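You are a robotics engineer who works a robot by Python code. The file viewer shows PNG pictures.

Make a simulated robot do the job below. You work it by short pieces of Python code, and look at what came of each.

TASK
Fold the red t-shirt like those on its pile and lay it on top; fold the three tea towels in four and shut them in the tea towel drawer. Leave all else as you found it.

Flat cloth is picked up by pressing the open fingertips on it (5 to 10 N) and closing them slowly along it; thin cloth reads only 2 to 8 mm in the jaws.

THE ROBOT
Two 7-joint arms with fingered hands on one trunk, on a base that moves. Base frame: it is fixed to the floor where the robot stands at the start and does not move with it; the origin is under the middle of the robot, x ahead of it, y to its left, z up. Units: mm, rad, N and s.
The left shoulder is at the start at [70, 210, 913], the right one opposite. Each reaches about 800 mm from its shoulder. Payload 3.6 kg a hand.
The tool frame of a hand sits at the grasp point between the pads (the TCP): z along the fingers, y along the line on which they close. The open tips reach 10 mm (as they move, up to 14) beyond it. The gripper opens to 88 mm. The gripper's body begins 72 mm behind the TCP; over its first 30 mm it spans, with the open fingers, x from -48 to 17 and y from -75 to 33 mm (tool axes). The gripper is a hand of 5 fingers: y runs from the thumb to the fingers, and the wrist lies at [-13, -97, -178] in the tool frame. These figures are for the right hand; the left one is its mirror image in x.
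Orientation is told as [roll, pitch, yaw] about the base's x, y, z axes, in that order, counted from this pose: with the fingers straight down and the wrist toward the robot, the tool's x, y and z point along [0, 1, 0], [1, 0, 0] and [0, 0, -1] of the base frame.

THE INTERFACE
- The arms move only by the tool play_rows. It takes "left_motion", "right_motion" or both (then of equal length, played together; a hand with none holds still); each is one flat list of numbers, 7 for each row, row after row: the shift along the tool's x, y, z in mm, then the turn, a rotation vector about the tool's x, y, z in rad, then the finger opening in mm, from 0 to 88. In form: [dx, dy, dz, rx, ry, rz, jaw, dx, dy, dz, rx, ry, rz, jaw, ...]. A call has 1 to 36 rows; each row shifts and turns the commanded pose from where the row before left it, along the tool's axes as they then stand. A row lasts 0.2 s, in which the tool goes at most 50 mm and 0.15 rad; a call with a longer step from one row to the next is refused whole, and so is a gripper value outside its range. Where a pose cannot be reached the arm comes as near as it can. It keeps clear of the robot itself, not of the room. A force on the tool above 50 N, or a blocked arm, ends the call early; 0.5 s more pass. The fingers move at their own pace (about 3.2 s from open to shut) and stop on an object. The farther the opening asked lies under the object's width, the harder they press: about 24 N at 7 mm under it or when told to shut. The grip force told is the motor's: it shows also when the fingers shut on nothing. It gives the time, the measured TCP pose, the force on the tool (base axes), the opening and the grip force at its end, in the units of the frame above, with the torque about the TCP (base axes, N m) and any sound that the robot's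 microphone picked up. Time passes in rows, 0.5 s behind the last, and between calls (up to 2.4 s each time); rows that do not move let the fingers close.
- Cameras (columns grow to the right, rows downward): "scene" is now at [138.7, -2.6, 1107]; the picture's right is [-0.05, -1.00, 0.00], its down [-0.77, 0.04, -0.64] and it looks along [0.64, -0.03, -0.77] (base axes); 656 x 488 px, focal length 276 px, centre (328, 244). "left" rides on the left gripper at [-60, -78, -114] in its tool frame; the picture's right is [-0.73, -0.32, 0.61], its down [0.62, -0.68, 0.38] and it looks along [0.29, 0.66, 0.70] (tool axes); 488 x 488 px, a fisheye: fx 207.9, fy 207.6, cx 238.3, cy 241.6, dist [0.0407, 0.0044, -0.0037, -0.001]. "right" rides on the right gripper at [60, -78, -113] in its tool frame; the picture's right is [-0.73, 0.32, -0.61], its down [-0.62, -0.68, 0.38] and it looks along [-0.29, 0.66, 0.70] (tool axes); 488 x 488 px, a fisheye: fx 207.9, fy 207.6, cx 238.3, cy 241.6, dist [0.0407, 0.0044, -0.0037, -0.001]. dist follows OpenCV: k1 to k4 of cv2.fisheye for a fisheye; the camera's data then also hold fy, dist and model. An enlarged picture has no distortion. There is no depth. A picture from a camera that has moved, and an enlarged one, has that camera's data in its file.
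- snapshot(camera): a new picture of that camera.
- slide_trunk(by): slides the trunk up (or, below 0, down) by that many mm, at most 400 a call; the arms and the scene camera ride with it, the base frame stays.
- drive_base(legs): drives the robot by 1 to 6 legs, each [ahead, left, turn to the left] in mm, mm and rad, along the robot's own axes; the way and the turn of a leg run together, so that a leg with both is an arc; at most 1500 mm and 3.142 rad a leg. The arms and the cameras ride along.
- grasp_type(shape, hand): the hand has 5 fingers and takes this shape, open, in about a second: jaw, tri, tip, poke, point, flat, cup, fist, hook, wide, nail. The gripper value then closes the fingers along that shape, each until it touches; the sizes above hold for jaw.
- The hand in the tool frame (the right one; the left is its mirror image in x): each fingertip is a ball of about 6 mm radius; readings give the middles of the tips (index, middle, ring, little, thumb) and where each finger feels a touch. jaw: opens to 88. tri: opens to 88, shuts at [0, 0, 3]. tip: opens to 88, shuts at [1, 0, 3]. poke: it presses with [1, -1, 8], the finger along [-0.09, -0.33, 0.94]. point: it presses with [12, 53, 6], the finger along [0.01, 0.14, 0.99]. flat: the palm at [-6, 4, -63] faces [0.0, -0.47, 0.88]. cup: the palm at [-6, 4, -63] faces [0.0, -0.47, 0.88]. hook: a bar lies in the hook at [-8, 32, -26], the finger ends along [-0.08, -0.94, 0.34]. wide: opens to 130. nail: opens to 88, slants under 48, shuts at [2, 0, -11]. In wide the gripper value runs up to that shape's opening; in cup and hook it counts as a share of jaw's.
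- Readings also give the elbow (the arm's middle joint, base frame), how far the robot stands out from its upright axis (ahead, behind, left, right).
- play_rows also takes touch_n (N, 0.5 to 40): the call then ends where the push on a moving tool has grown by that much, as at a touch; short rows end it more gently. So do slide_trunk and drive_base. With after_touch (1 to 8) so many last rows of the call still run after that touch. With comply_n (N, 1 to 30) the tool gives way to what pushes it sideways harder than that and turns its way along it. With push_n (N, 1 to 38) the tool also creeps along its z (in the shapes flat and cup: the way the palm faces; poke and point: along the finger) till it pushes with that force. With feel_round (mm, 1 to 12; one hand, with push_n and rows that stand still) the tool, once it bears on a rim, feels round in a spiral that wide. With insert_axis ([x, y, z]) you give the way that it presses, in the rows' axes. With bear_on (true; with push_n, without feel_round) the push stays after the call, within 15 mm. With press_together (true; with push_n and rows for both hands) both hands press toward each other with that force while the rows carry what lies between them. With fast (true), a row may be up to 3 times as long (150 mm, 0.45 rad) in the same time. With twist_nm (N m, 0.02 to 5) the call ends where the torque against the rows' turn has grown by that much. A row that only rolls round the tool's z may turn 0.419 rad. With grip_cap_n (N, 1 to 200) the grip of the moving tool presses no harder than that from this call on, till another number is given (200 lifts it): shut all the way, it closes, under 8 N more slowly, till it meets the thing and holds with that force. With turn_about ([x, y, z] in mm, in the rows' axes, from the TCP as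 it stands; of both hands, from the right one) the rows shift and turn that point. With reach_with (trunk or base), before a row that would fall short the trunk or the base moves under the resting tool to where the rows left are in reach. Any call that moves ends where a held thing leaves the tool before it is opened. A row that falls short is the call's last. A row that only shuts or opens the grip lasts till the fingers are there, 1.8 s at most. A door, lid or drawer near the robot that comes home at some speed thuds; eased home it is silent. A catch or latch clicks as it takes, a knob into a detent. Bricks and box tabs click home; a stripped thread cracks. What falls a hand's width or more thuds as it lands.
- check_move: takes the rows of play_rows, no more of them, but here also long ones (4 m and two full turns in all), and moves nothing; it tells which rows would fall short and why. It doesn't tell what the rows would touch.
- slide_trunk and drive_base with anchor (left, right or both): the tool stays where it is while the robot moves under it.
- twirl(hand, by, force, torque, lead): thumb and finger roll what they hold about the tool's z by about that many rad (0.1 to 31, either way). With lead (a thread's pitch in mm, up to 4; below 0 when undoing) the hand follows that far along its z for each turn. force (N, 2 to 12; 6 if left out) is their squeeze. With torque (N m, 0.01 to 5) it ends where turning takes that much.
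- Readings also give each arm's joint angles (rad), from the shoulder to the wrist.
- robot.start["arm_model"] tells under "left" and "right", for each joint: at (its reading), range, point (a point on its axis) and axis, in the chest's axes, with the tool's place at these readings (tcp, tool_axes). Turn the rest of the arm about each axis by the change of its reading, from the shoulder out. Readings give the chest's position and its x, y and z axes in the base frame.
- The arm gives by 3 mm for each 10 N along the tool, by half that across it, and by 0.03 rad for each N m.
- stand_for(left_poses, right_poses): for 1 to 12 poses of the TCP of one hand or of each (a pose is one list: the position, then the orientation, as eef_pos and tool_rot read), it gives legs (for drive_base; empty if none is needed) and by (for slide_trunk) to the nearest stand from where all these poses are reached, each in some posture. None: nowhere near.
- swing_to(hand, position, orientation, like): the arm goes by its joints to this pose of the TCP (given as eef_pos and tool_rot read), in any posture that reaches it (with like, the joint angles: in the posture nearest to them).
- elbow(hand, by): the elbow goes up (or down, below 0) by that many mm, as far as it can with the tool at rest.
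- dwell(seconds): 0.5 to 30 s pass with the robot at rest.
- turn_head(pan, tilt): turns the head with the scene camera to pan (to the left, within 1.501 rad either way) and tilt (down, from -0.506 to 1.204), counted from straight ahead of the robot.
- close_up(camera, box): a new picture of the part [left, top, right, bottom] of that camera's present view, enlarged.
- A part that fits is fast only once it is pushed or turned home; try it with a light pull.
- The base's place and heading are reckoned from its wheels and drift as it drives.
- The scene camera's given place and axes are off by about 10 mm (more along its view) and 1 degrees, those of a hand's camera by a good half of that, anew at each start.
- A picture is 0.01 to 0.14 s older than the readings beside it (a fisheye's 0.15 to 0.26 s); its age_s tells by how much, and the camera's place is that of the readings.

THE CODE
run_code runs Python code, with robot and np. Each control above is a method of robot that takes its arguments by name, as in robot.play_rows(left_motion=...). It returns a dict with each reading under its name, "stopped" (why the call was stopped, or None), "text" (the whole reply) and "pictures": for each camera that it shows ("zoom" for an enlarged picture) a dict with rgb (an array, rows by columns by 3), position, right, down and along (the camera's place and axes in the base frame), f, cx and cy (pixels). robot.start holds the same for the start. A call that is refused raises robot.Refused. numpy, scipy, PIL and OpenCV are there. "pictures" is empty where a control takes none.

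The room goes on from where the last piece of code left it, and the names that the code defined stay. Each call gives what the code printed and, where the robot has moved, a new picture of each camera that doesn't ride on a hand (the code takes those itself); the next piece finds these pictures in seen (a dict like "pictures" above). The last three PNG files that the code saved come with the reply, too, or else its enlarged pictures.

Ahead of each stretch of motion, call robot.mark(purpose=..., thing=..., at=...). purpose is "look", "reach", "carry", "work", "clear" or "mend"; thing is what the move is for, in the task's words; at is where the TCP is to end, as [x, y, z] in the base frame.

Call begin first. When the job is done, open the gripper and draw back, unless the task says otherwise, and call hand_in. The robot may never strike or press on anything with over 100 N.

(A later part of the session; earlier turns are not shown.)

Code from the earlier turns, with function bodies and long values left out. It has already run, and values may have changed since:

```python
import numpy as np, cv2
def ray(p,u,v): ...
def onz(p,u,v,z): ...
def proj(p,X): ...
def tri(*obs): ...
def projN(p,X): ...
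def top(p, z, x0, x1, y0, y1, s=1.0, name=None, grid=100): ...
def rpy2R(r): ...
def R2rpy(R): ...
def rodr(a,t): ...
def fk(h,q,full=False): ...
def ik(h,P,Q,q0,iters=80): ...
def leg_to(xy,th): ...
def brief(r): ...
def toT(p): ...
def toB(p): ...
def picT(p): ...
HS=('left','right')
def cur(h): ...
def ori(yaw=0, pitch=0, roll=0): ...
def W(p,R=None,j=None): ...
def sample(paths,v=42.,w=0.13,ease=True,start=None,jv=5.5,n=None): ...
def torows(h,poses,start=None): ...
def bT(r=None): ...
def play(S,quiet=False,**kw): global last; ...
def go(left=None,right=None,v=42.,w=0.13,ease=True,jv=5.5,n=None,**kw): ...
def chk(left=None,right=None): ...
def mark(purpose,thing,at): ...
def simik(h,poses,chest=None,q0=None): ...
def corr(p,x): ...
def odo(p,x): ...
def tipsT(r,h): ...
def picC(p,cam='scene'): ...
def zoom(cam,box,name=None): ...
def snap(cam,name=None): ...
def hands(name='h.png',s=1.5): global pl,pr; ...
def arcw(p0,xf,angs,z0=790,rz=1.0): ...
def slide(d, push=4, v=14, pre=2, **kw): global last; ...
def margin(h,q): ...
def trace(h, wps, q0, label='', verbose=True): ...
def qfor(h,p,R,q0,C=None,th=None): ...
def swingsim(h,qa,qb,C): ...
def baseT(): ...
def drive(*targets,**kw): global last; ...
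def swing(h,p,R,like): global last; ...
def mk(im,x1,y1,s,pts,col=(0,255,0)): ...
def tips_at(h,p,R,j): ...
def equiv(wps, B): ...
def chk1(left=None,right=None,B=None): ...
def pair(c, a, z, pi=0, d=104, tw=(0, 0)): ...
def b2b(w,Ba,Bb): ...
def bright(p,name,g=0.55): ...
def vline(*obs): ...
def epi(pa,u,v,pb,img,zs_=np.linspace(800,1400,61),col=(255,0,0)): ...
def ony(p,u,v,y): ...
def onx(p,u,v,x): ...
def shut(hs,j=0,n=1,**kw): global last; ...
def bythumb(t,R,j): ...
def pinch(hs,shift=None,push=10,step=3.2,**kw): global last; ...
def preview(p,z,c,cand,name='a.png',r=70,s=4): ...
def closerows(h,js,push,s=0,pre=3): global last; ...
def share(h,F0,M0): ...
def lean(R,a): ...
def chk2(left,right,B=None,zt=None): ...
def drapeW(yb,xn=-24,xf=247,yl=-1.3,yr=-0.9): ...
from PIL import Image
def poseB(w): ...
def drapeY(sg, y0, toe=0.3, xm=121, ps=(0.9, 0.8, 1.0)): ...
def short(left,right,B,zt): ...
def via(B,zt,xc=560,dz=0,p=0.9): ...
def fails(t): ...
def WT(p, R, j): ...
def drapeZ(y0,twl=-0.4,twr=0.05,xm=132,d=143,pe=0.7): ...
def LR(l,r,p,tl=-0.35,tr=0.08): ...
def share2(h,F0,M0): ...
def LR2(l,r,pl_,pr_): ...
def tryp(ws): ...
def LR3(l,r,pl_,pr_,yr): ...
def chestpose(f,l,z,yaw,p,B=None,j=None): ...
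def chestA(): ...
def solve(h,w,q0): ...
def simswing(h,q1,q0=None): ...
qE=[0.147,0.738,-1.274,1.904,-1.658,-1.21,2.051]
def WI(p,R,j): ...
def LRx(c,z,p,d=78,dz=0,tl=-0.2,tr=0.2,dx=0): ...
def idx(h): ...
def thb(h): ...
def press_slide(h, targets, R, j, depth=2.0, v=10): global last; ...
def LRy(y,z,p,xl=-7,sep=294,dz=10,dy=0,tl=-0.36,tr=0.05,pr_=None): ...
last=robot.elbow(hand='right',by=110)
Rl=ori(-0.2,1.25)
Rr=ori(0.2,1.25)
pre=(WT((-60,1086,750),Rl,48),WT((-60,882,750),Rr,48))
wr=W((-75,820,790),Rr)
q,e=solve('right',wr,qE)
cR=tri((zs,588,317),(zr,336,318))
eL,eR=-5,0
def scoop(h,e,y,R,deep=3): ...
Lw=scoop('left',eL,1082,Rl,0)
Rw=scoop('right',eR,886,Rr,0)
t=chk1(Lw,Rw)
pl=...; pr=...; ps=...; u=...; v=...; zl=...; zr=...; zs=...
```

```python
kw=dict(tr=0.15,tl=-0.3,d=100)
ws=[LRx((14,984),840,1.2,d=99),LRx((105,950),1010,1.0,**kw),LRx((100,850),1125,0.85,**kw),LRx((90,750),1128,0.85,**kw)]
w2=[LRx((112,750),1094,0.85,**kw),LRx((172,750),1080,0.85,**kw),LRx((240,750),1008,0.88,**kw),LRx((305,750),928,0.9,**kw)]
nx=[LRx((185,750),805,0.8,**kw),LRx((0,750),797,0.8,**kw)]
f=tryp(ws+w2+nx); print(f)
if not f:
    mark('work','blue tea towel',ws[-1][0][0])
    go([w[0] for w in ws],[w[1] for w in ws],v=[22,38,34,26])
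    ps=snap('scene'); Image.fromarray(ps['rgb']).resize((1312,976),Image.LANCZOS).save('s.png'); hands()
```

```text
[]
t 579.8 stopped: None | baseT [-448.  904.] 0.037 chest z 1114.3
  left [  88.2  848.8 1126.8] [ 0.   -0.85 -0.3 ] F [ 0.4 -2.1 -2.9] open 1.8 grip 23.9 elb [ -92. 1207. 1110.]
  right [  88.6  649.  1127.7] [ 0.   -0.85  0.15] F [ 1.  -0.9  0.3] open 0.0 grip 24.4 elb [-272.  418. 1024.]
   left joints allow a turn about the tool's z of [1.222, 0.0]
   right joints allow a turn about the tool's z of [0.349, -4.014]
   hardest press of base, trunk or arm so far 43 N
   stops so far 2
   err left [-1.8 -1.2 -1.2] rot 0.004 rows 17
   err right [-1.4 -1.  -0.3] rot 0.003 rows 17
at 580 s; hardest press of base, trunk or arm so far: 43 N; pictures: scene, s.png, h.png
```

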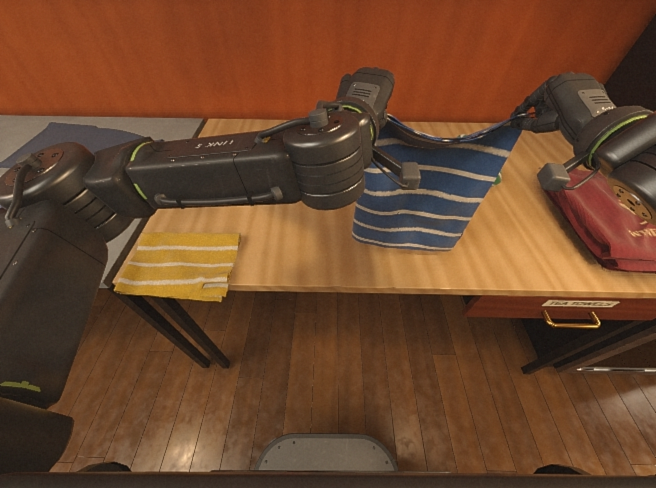

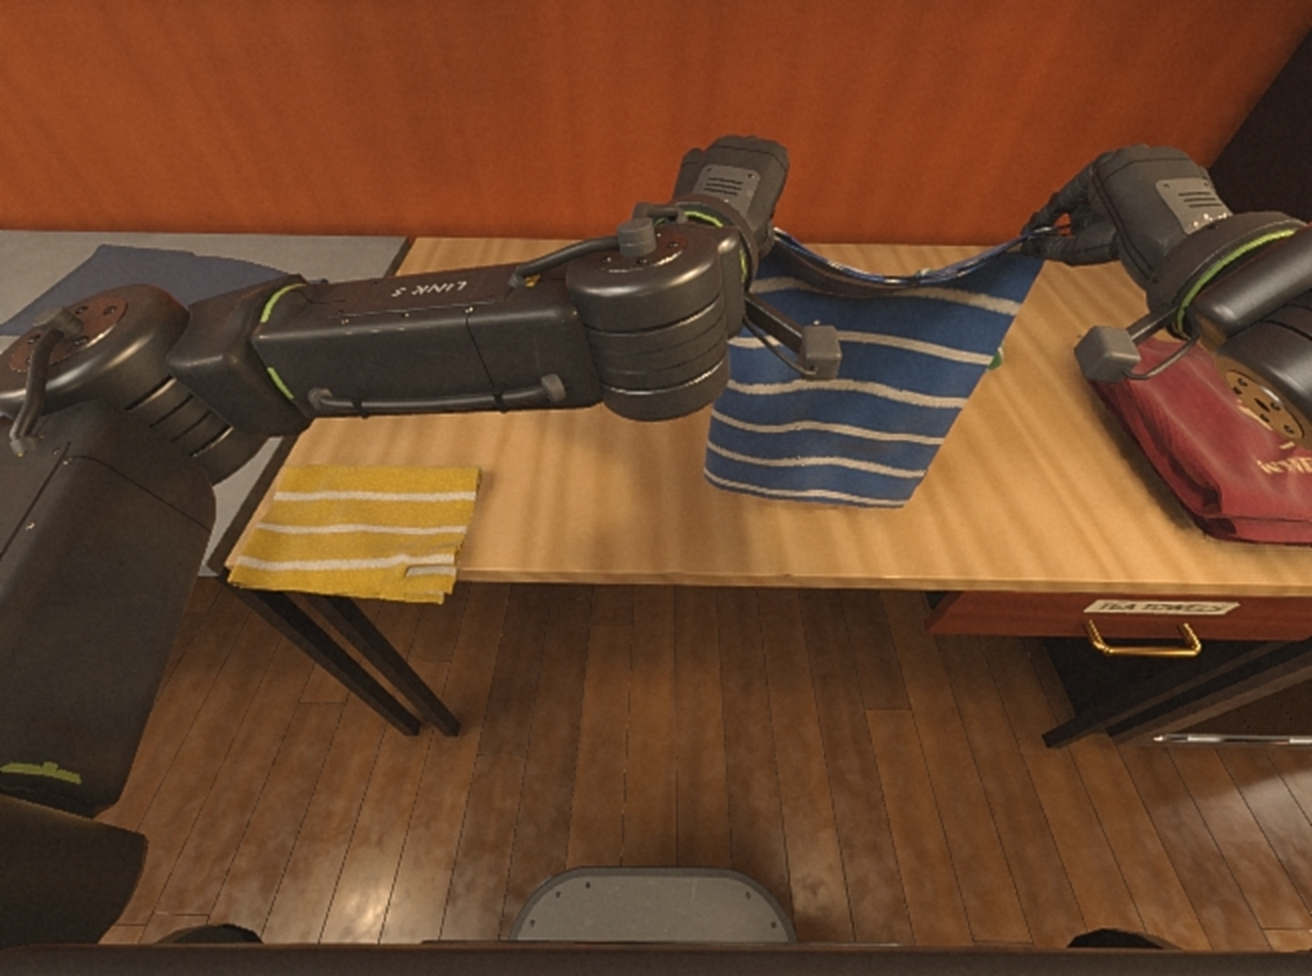

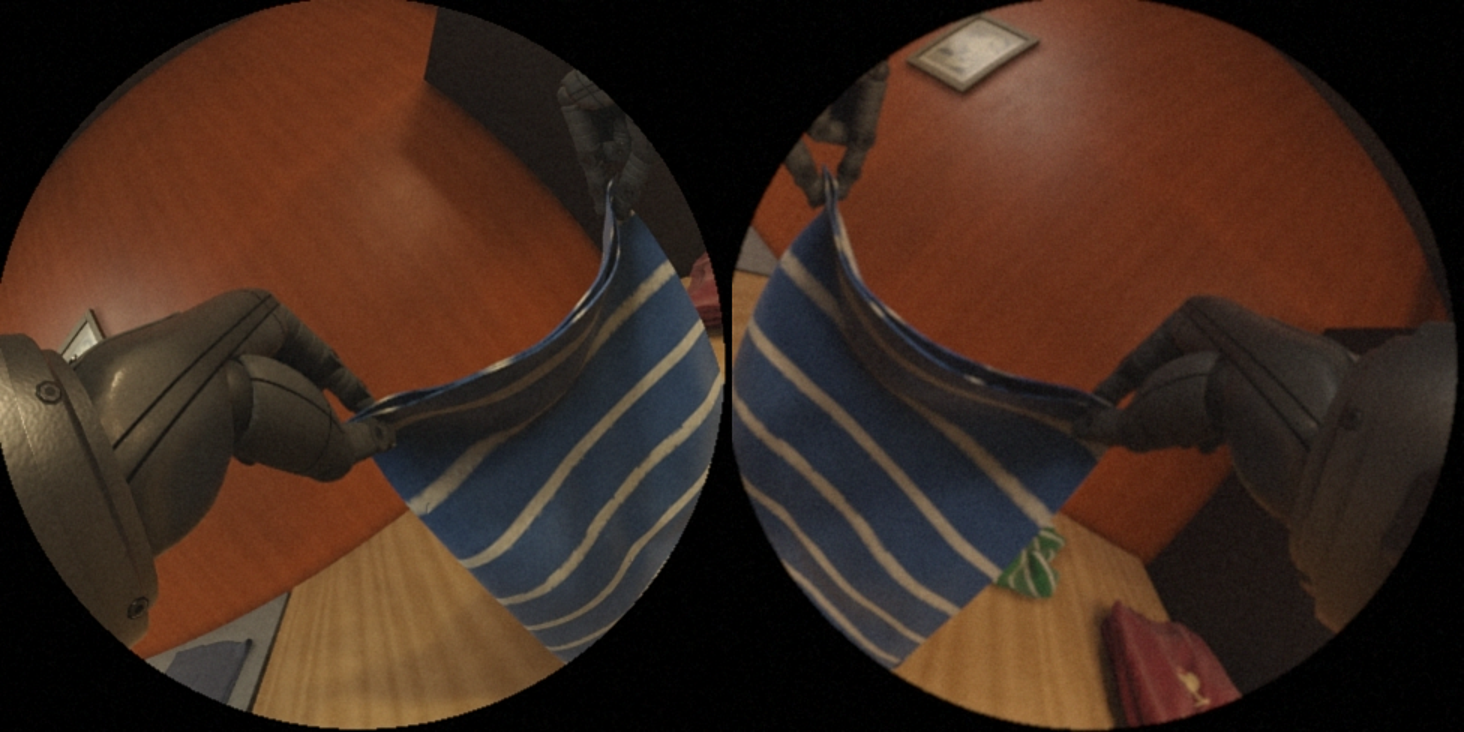

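```python
for x in (90,105): print(x,[onx(ps,u/2,v/2,x).round(0) for u,v in ((706,482),(800,502),(903,507))])
kw=dict(tr=0.15,tl=-0.3,d=105)
w2=[LRx((112,750),1092,0.85,**kw),LRx((172,750),1078,0.85,**kw),LRx((240,750),1006,0.88,**kw),LRx((305,750),926,0.9,**kw)]
mark('work','blue tea towel',w2[-1][0][0])
go([w[0] for w in w2],[w[1] for w in w2],v=[20,20,26,26])
ps=snap('scene')
u,v=proj(ps,np.array([230,750,820.]))[:2]
zs=zoom('scene',[u-80,v-65,u+80,v+55],'z1.png')
top(zs,785,0,400,550,950,2,'t.png',50);
```

```text
90 [array([ 90., 866., 835.]), array([ 90., 752., 804.]), array([ 90., 630., 802.])]
105 [array([105., 864., 817.]), array([105., 746., 785.]), array([105., 620., 782.])]
t 584.3 stopped: None | baseT [-448.  904.] 0.037 chest z 1114.7
  left [305.5 855.5 925.8] [ 0.  -0.9 -0.3] F [ 0.4 -2.5 -3.3] open 1.8 grip 24.0 elb [ -98. 1123. 1006.]
  right [304.6 644.9 925.4] [ 0.   -0.89  0.14] F [ 1.1 -1.   1.4] open 0.0 grip 24.5 elb [-178.  542.  930.]
   left joints allow a turn about the tool's z of [1.222, -1.222]
   right joints allow a turn about the tool's z of [3.142, -1.92]
   hardest press of base, trunk or arm so far 43 N
   stops so far 2
   err left [ 0.5  0.5 -0.2] rot 0.004 rows 14
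   err right [-0.4 -0.1 -0.6] rot 0.007 rows 14
at 584 s; hardest press of base, trunk or arm so far: 43 N; pictures: scene, z1.png, t.png
```

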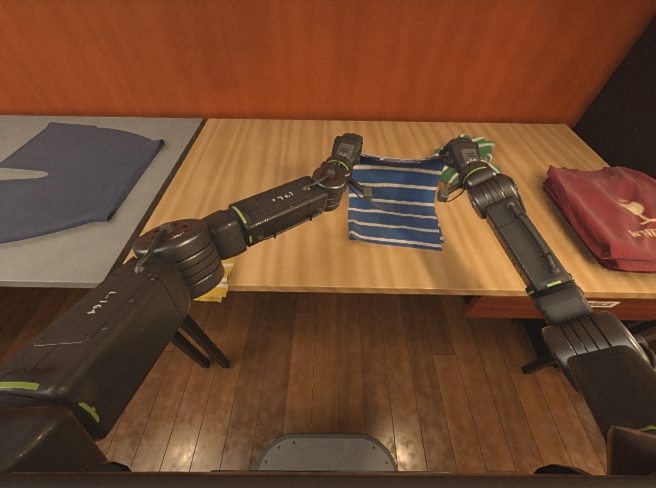

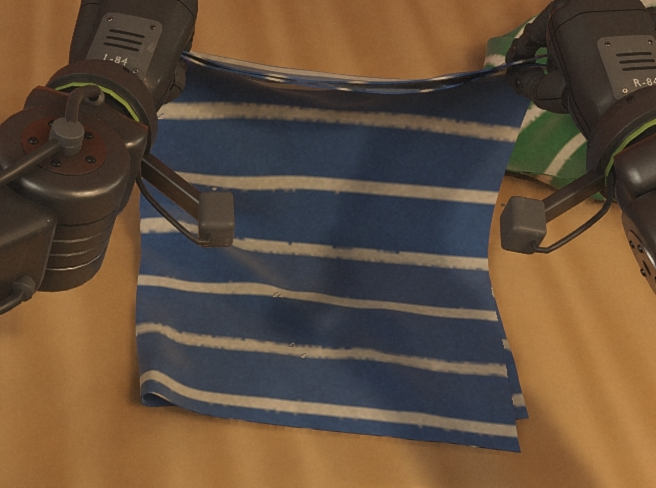

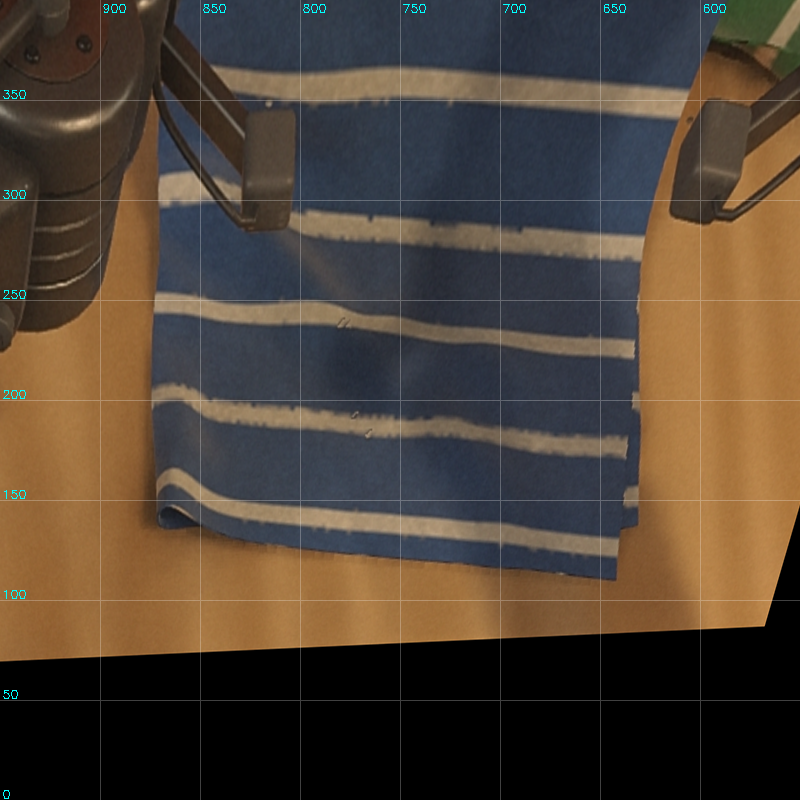

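```python
ws=[LRx((285,751),905,0.9,dx=4,**kw),LRx((225,752),876,0.9,dx=8,**kw),LRx((175,753),828,0.85,dx=11,**kw),LRx((158,754),803,0.78,dx=12,**kw)]
f=tryp(ws); print(f)
if not f:
    mark('work','blue tea towel',ws[-1][0][0])
    go([w[0] for w in ws],[w[1] for w in ws],v=[16,22,20,10])
    ps=snap('scene'); hands()
    u,v=proj(ps,np.array([210,750,800.]))[:2]
    zs=zoom('scene',[u-80,v-60,u+80,v+60],'z1.png')
    top(zs,790,0,400,550,950,2,'t.png',50);
```

```text
[]
t 588.1 stopped: None | baseT [-448.  904.] 0.037 chest z 1113.7
  left [163.6 858.6 803.5] [ 0.   -0.78 -0.3 ] F [ 0.2 -1.9 -2.8] open 1.8 grip 23.9 elb [-147. 1182.  931.]
  right [152.  648.  802.5] [ 0.   -0.78  0.15] F [ 0.7 -1.1  1.4] open 0.0 grip 24.1 elb [-323.  533.  856.]
   left joints allow a turn about the tool's z of [5.76, -1.222]
   right joints allow a turn about the tool's z of [0.873, -5.061]
   hardest press of base, trunk or arm so far 43 N
   stops so far 2
   err left [-0.4 -0.4  0.5] rot 0.009 rows 13
   err right [ 0.  -1.  -0.5] rot 0.005 rows 13
at 588 s; hardest press of base, trunk or arm so far: 43 N; pictures: scene, h.png, z1.png, t.png
```

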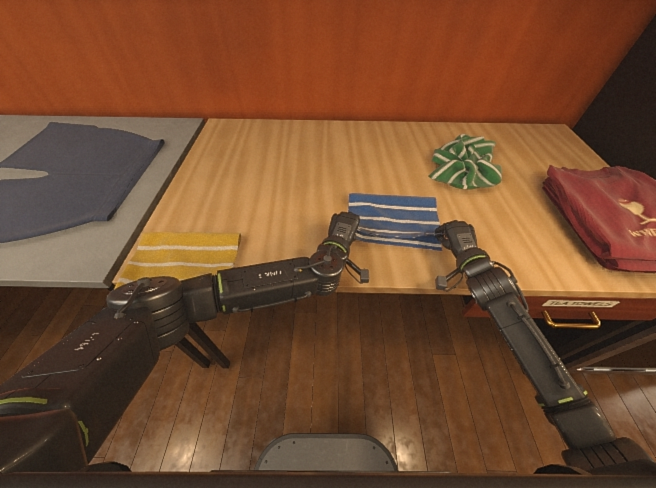

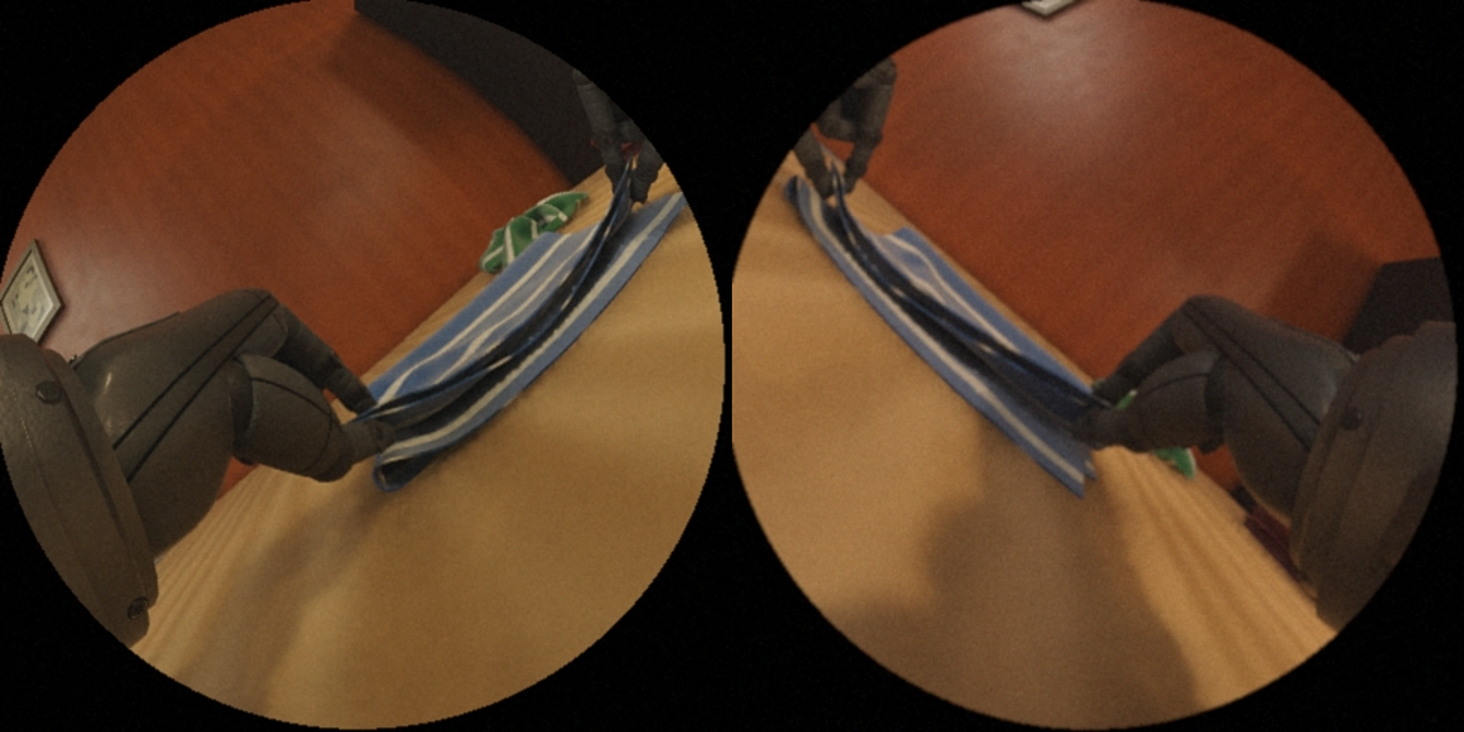

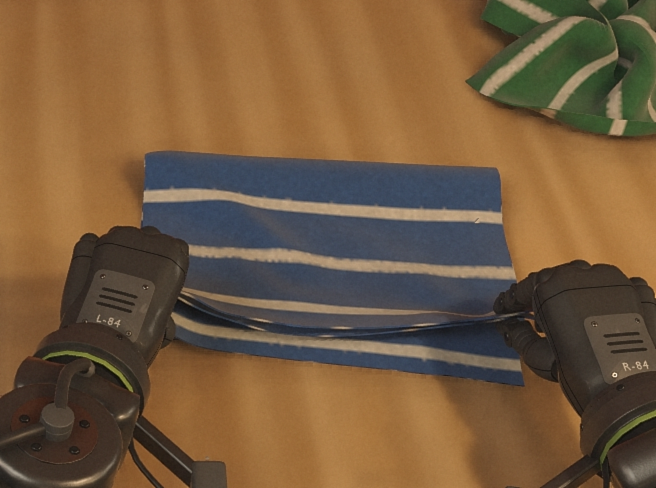

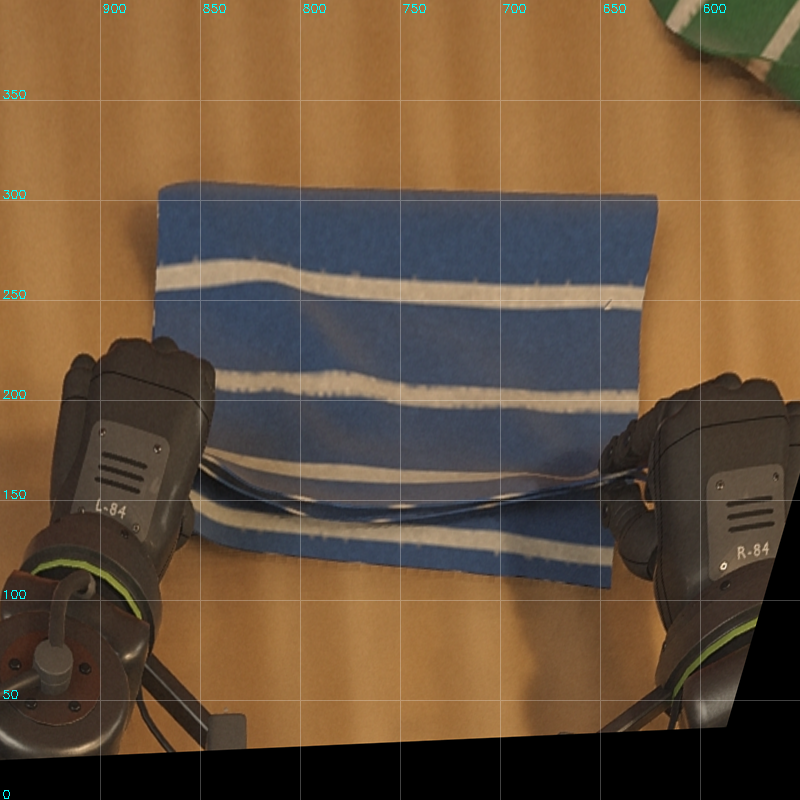

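```python
kw=dict(tr=0.15,tl=-0.3,d=104)
l2,r2=LRx((156,755),792,0.75,dx=12,**kw)
mark('carry','blue tea towel',np.array([0,859,795.]))
go([l2],[r2],v=3,ease=False,touch_n=3,quiet=True)
pL,pR=cur('left')[0],cur('right')[0]; z=(pL[2]+pR[2])/2; print(pL,pR,last['stopped'])
l3,r3=W((-2,pL[1],z-0.3),l2[1]),W((-6,pR[1],z-0.3),r2[1])
t=chk1([l3],[r3]); print(t)
if not fails(t):
    go([l3],[r3],v=26)
if not last['stopped']:
    Rl=ori(-0.28,1.15);Rr=ori(0.15,1.15)
    mark('clear','blue tea towel',np.array([-55,865,815.]))
    a_,b_=(-5,pL[1],794),(-9,pR[1],794)
    go([WT(a_,Rl,0),WT(a_,Rl,24),WT(a_,Rl,24.1)],[WT(b_,Rr,0),WT(b_,Rr,24),WT(b_,Rr,24.1)],v=8,w=0.12,ease=False,quiet=True); print(last['left_opening'],last['right_opening'],last['stopped'])
    go([WT((-60,pL[1]+8,792),Rl,30)],[WT((-62,pR[1]-8,792),Rr,30)],v=14)
    ps=snap('scene'); hands()
    u,v=proj(ps,np.array([60,750,800.]))[:2]
    zs=zoom('scene',[u-90,v-68,u+90,v+68],'z1.png')
```

```text
[162.57226927 858.92955897 795.7       ] [150.77287618 650.80213568 796.2       ] stopped in row 4 (left hand): the force on the tool changed by as much as was asked; the commanded pose now lies on the row's line, as far along as the tool got
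every row is in reach
t 591.9 stopped: None | baseT [-448.  904.] 0.037 chest z 1113.4
  left [ -1.6 858.6 795.4] [-0.   -0.75 -0.3 ] F [ 0.9 -1.7 -1.9] open 0.3 grip 23.9 elb [-213. 1219.  881.]
  right [ -5.7 650.9 796.1] [ 0.   -0.75  0.15] F [ 1.6 -1.1  1.3] open 0.0 grip 24.3 elb [-479.  539.  870.]
   left joints allow a turn about the tool's z of [2.269, -1.047]
   right joints allow a turn about the tool's z of [0.698, -1.222]
   hardest press of base, trunk or arm so far 43 N
   stops so far 2
   err left [ 0.4 -0.3 -0.3] rot 0.005 rows 8
   err right [0.3 0.1 0.4] rot 0.003 rows 8
24.8 20.6 None
t 595.6 stopped: None | baseT [-448.  904.] 0.037 chest z 1113.9
  left [-53.8 864.6 812. ] [ 0.   -1.15 -0.28] F [ 0.7 -2.4 -4.1] open 30.8 grip 0.0 elb [-294. 1218.  839.]
  right [-55.2 643.6 812.8] [-0.01 -1.15  0.16] F [ 1.2 -1.8  1.3] open 28.3 grip 0.0 elb [-537.  622.  865.]
   left joints allow a turn about the tool's z of [3.316, -1.396]
   right joints allow a turn about the tool's z of [0.524, -1.92]
   hardest press of base, trunk or arm so far 43 N
   stops so far 2
   err left [-0.3 -0.4  0. ] rot 0.002 rows 5
   err right [ 0.2 -0.2  0.8] rot 0.004 rows 5
at 596 s; hardest press of base, trunk or arm so far: 43 N; pictures: scene, h.png, z1.png
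```

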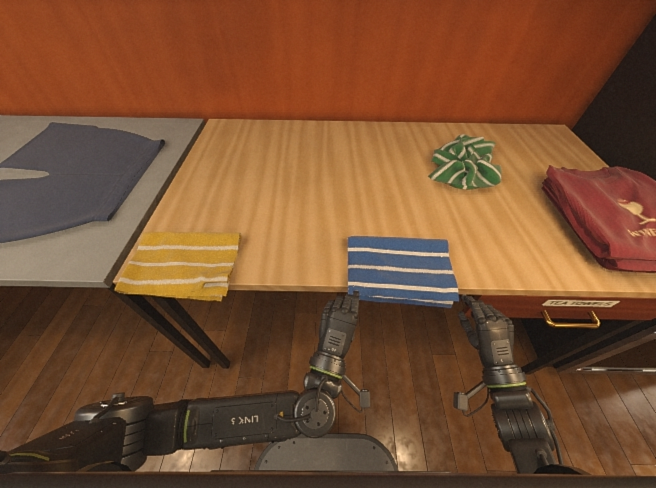

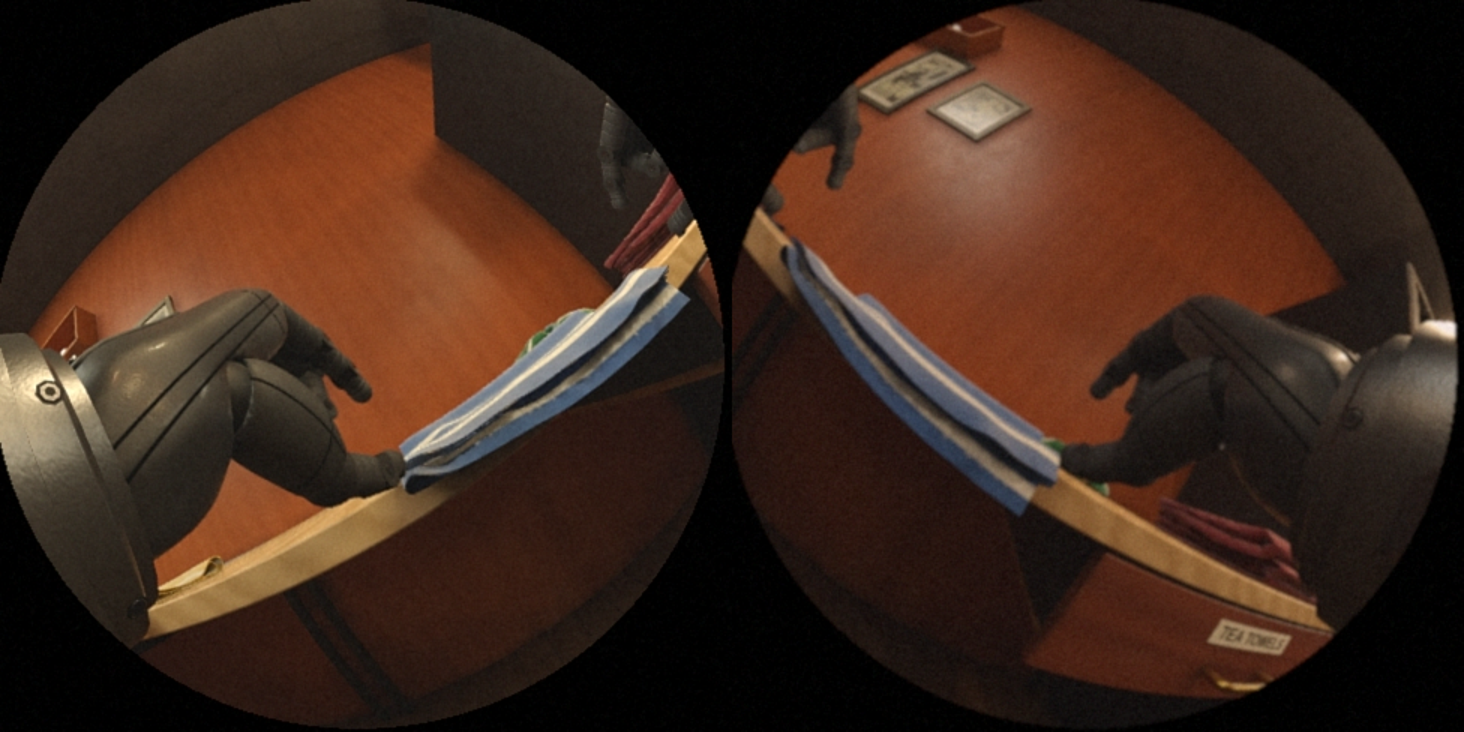

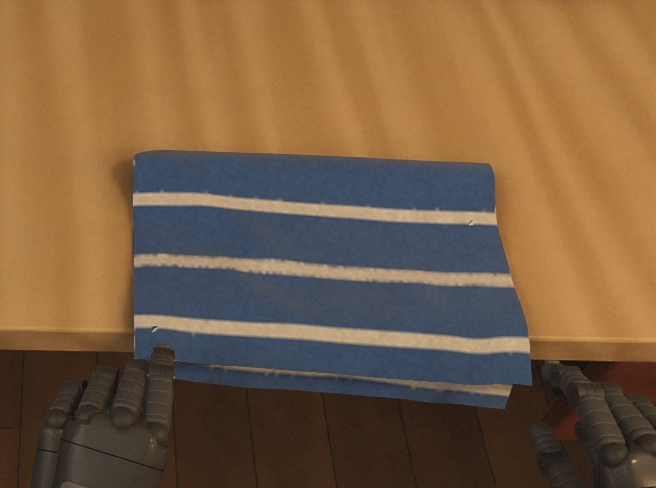

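```python
u,v=proj(ps,np.array([480,490,800.]))[:2]
zg1=zoom('scene',[u-52,v-39,u+52,v+39],'z1.png')
top(zg1,786,320,700,320,680,2.4,'t.png',50);
```

```text
at 596 s; hardest press of base, trunk or arm so far: 43 N; pictures: z1.png, t.png
```

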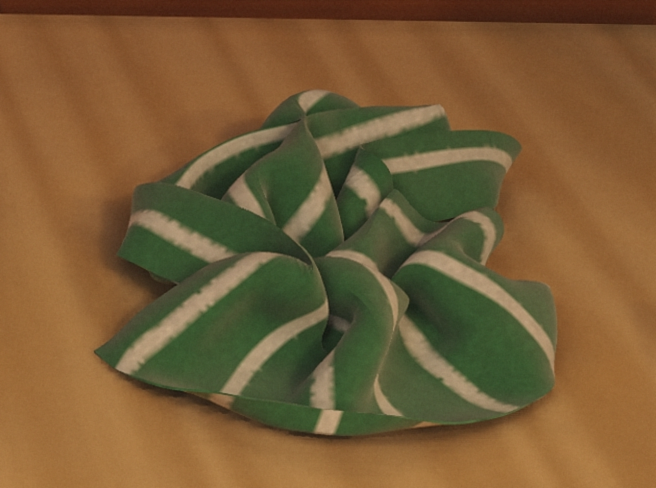

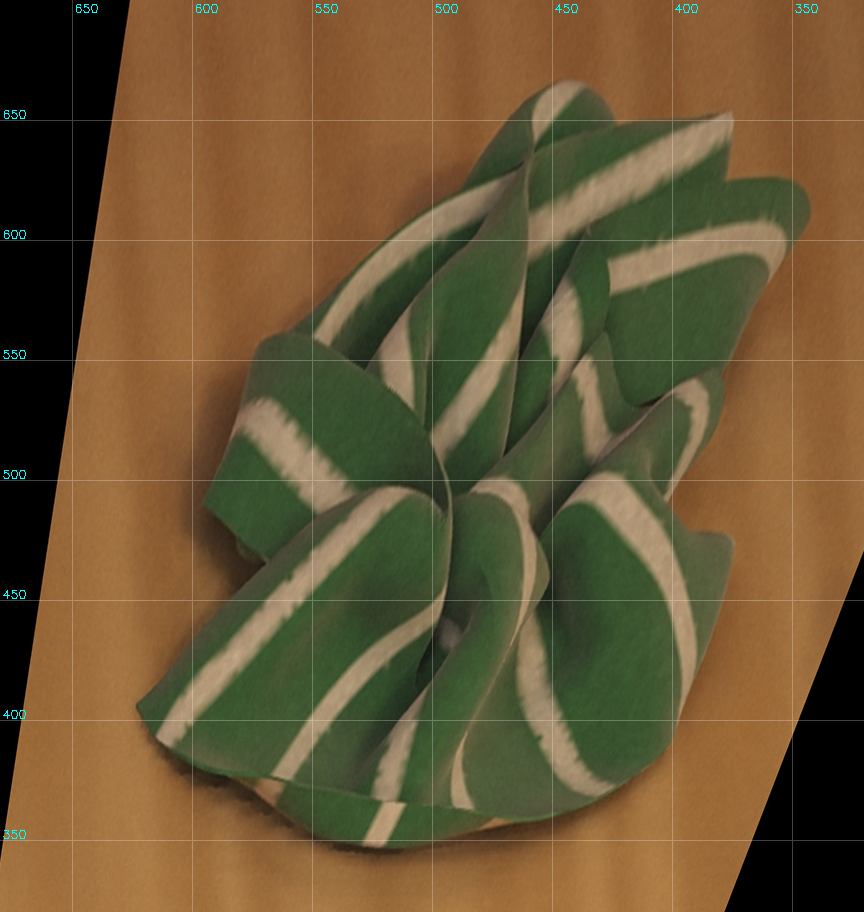

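```python
Lw=[chestpose(405,10,860,-0.28,1.0,j=36),chestpose(470,200,935,-0.25,0.35,j=46)]
Rw=[chestpose(400,-260,860,0.15,1.0,j=36),chestpose(470,-200,935,0.25,0.35,j=46)]
t=chk1(Lw,Rw); print(t)
if not fails(t):
    mark('reach','green tea towel',np.array([200,700,935.]))
    go(Lw,Rw,v=45,w=0.14)
    if not last['stopped'] and min(last[h+'_elbow'][2] for h in HS)>900:
        drive((-270,500,0))
        ps=snap('scene'); hands()
        u,v=proj(ps,np.array([480,490,800.]))[:2]
        zg2=zoom('scene',[u-72,v-54,u+72,v+54],'z1.png')
        top(zg2,786,320,700,320,680,2.4,'t.png',50);
```

```text
left hand would fall short: row 2 (row 2: joint 4 at its end (1 is at the shoulder); short by 114.0 mm and 0.349 rad; another posture of the arm reaches the last pose; with reach_with the robot looks for a place from which the row | right hand would fall short: row 2 (row 2: joint 4 at its end (1 is at the shoulder); short by 58.0 mm and 0.314 rad; another posture of the arm reaches the last pose; with reach_with the robot looks for a place from which the row
at 596 s; hardest press of base, trunk or arm so far: 43 N; pictures: scene
```

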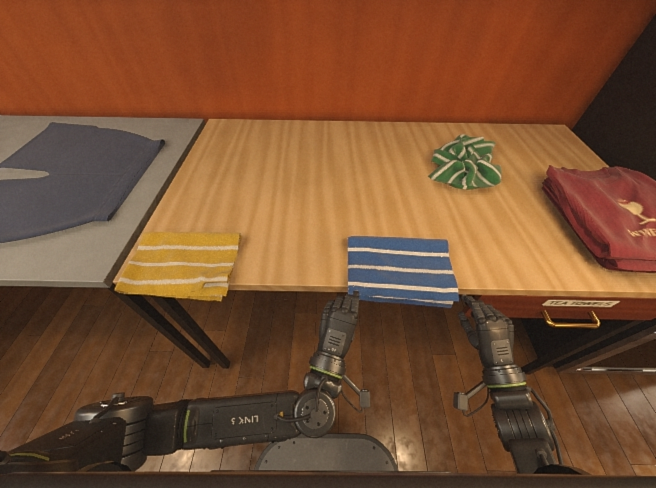

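```python
Lw=[chestpose(420,-10,855,-0.28,1.1,j=34),chestpose(485,80,885,-0.25,0.8,j=40),chestpose(510,200,925,-0.25,0.35,j=46)]
Rw=[chestpose(415,-265,855,0.15,1.1,j=34),chestpose(480,-240,885,0.2,0.8,j=40),chestpose(510,-200,925,0.25,0.35,j=46)]
t=chk1(Lw,Rw); print(t)
if not fails(t):
    mark('reach','green tea towel',np.array([240,700,925.]))
    go(Lw,Rw,v=45,w=0.14)
    if not last['stopped'] and min(last[h+'_elbow'][2] for h in HS)>900:
        drive((-270,500,0))
        ps=snap('scene'); hands()
        u,v=proj(ps,np.array([480,490,800.]))[:2]
        zg2=zoom('scene',[u-72,v-54,u+72,v+54],'z1.png')
        top(zg2,786,320,700,320,680,2.4,'t.png',50);
```

```text
every row is in reach
t 598.7 stopped: None | baseT [-448.  904.] 0.037 chest z 1114.1
  left [  53.9 1123.3  924.1] [ 0.   -0.35 -0.21] F [ 0.5 -0.6 -1.3] open 44.4 grip 0.1 elb [-278. 1396. 1047.]
  right [ 69.1 723.6 924.6] [ 0.   -0.35  0.29] F [ 0.2 -0.7  0.1] open 45.5 grip 0.1 elb [-255.  474.  934.]
   left joints allow a turn about the tool's z of [3.84, -0.524]
   right joints allow a turn about the tool's z of [0.349, -3.84]
   hardest press of base, trunk or arm so far 43 N
   stops so far 2
   err left [-0.   0.2 -0.9] rot 0.001 rows 9
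   err right [ 0.3  0.2 -0.4] rot 0.001 rows 9
t 601.8 stopped: None | baseT [-276.  483.] -0.003 chest z 1114.1
  left [234.6 683.1 923.9] [ 0.   -0.35 -0.25] F [ 0.1 -0.2 -1. ] open 44.4 grip 0.1 elb [ -85.  969. 1046.]
  right [234.5 283.  924.3] [ 0.   -0.35  0.25] F [ 0.5 -0.7  0.3] open 45.5 grip 0.1 elb [-100.   47.  934.]
   hardest press of base, trunk or arm so far 43 N
   stops so far 2
at 602 s; hardest press of base, trunk or arm so far: 43 N; pictures: scene, h.png, z1.png, t.png
```

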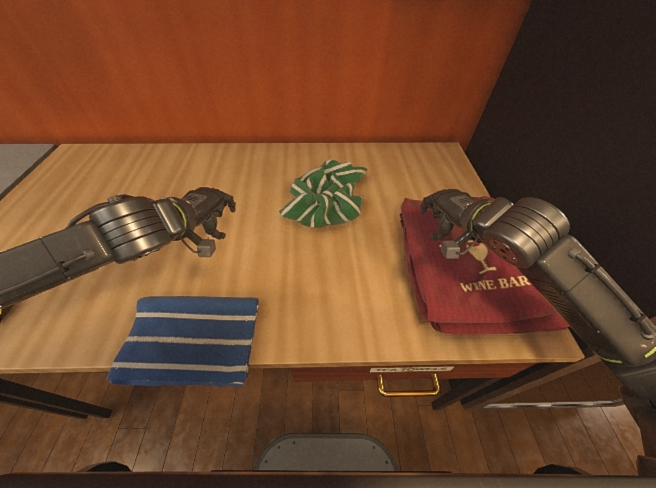

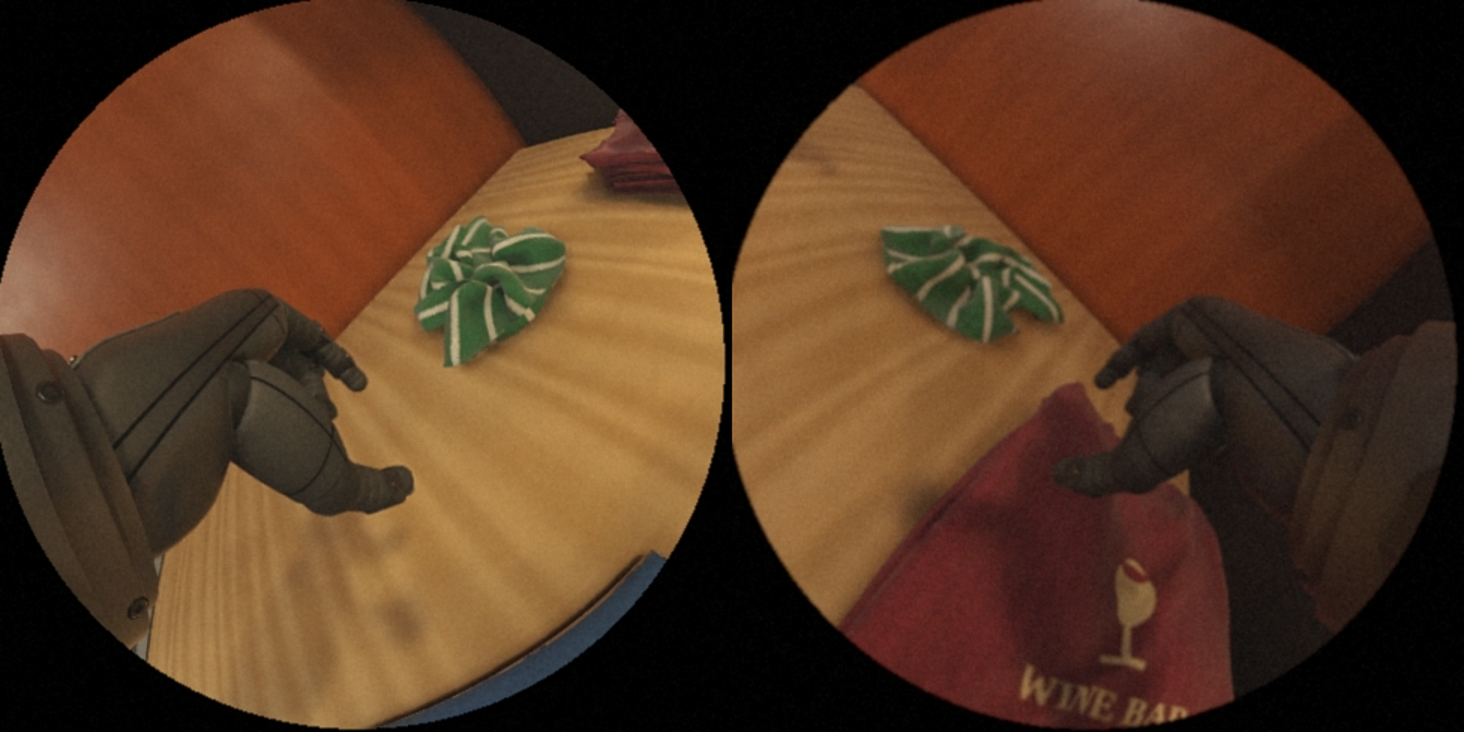

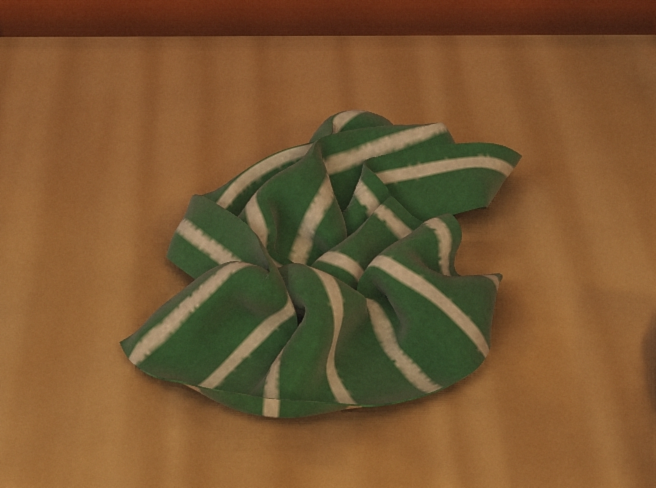

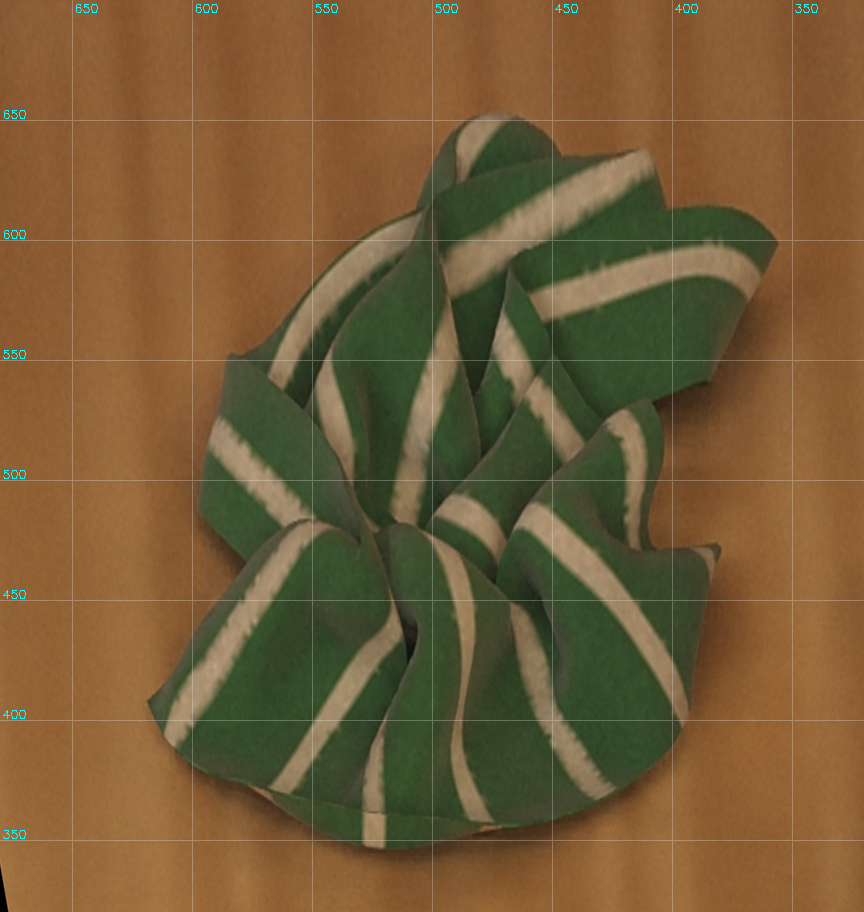

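```python
u,v=proj(pl,np.array([430,540,800.]))[:2]; zl=zoom('left',[u-55,v-55,u+55,v+55],'z2.png')
u,v=proj(pr,np.array([440,440,800.]))[:2]; zr=zoom('right',[u-55,v-55,u+55,v+55],'z3.png')
for n,z in (('z2.png',zl),('z3.png',zr)):
    im=z['rgb'].astype(float); Image.fromarray(np.clip(255*(im/255)**0.75*1.1,0,255).astype(np.uint8)).resize((976,976),Image.BICUBIC).save(n)
u,v=proj(ps,np.array([420,495,795.]))[:2]
zs=zoom('scene',[u-55,v-41,u+55,v+41],'z1.png')
```

```text
at 602 s; hardest press of base, trunk or arm so far: 43 N; pictures: z2.png, z3.png, z1.png
```

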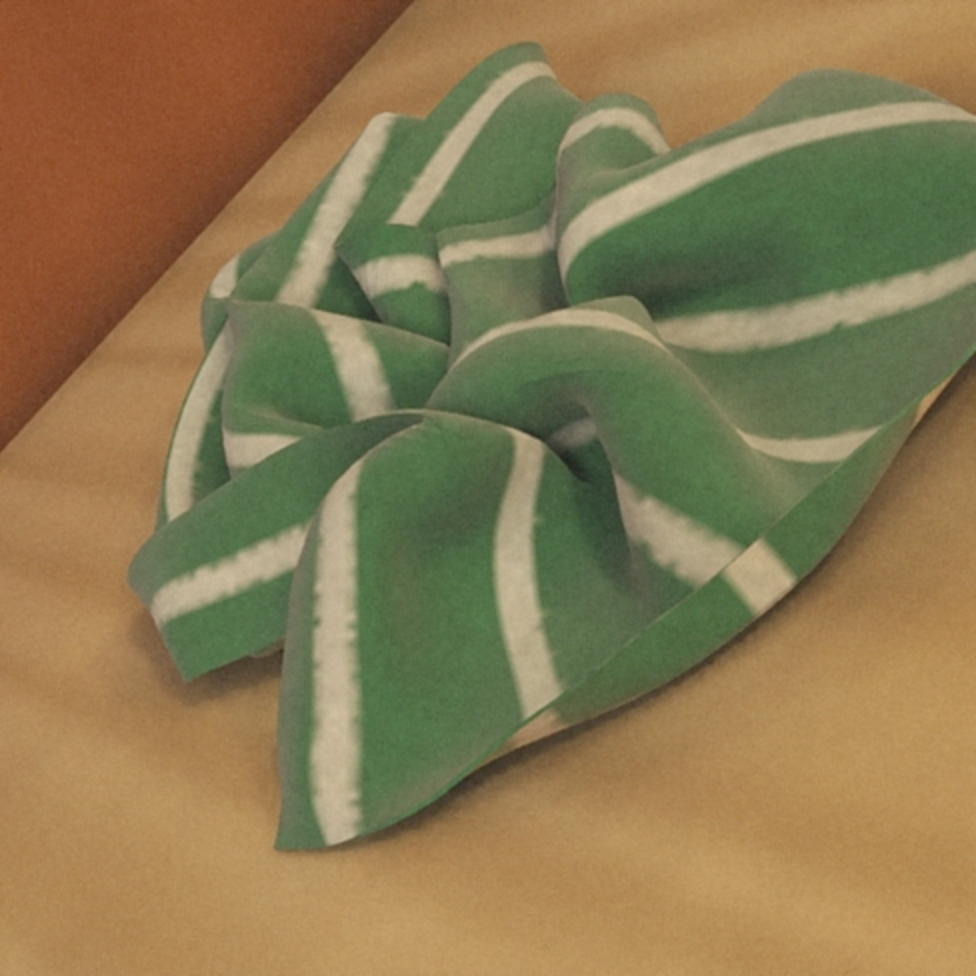

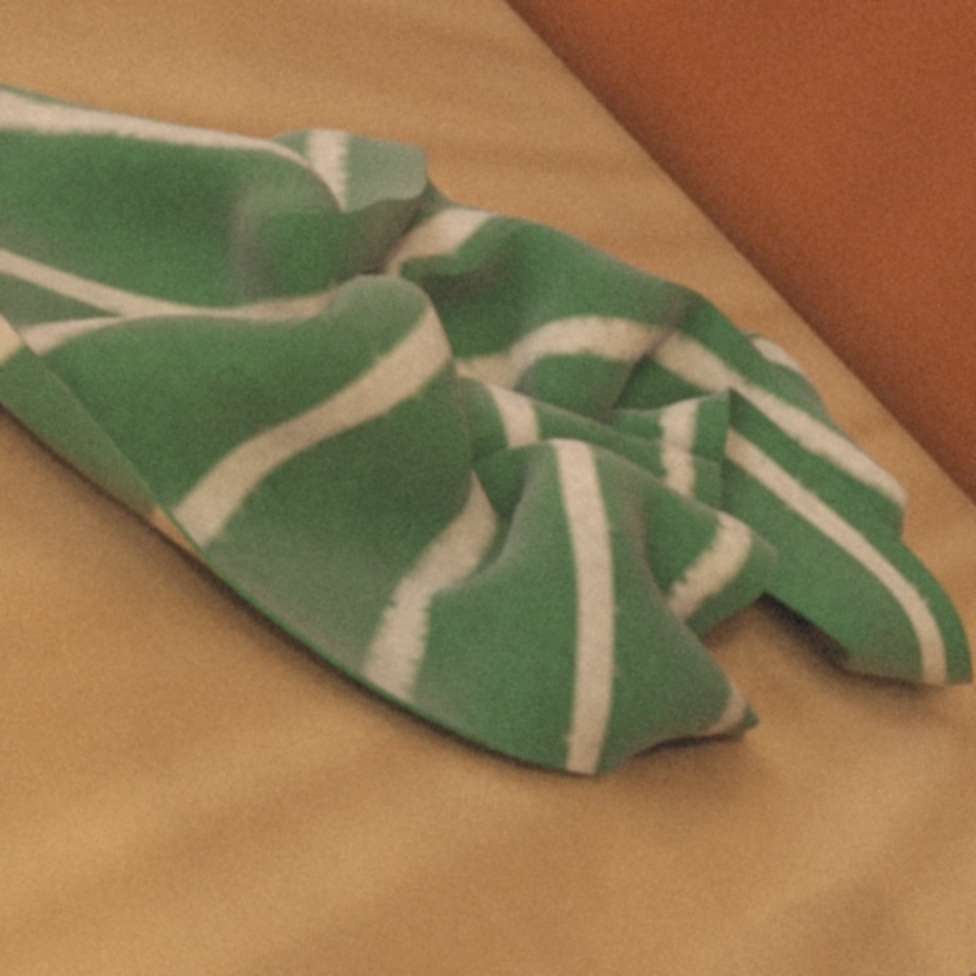

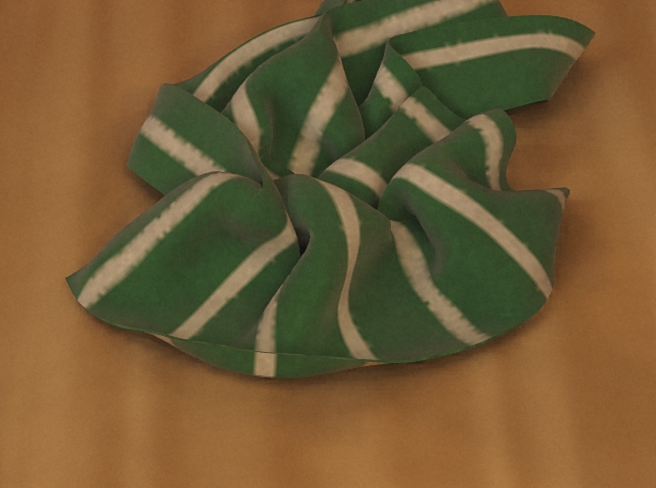

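```python
for n,a_,b_ in (('E tip',(66,279),(277,848)),('E stripe',(84,304),(345,840)),('s2',(178,337),(545,708)),('s3',(265,352),(725,570)),('under',(265,376),(778,600)),('other corner',(127,168),(187,680)),('s1 top',(215,178),(345,470))):
    print(n,tri((zs,*a_),(zl,b_[0]/2,b_[1]/2)))
for n,a_,b_ in (('F tip',(569,189),(758,722)),('s6',(549,292),(585,772)),('s5',(478,342),(390,690)),('s4',(365,359),(190,530)),('far corner',(595,31),(972,682)),('s6 top',(402,172),(572,442))):
    print(n,tri((zs,*a_),(zr,b_[0]/2,b_[1]/2)))
print('F stereo', tri((zl,1,1),(zr,1,1)) and None)
```

```text
E tip (array([408. , 618.4, 784.4]), [0.6, 0.6])
E stripe (array([391.3, 608.2, 784.9]), [0.5, 0.5])
s2 (array([367.2, 563.3, 789.8]), [0.4, 0.4])
s3 (array([354.9, 523.7, 792.8]), [0.1, 0.1])
under (array([345.8, 523.6, 786.6]), [0.5, 0.5])
other corner (array([475.9, 595.2, 793.8]), [0.3, 0.3])
s1 top (array([421. , 546.7, 834.6]), [0.8, 0.8])
F tip (array([468.6, 379.9, 789.9]), [0.8, 0.8])
s6 (array([411. , 392.3, 777.5]), [1.4, 1.4])
s5 (array([376.4, 427.5, 780. ]), [1.6, 1.6])
s4 (array([368.7, 479. , 777. ]), [2.0, 2.0])
far corner (array([590.7, 356.7, 793.3]), [0.7, 0.7])
s6 top (array([454. , 461.4, 814.1]), [2.2, 2.2])
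F stereo None
at 602 s; hardest press of base, trunk or arm so far: 43 N; pictures: none, as the robot has not moved
```

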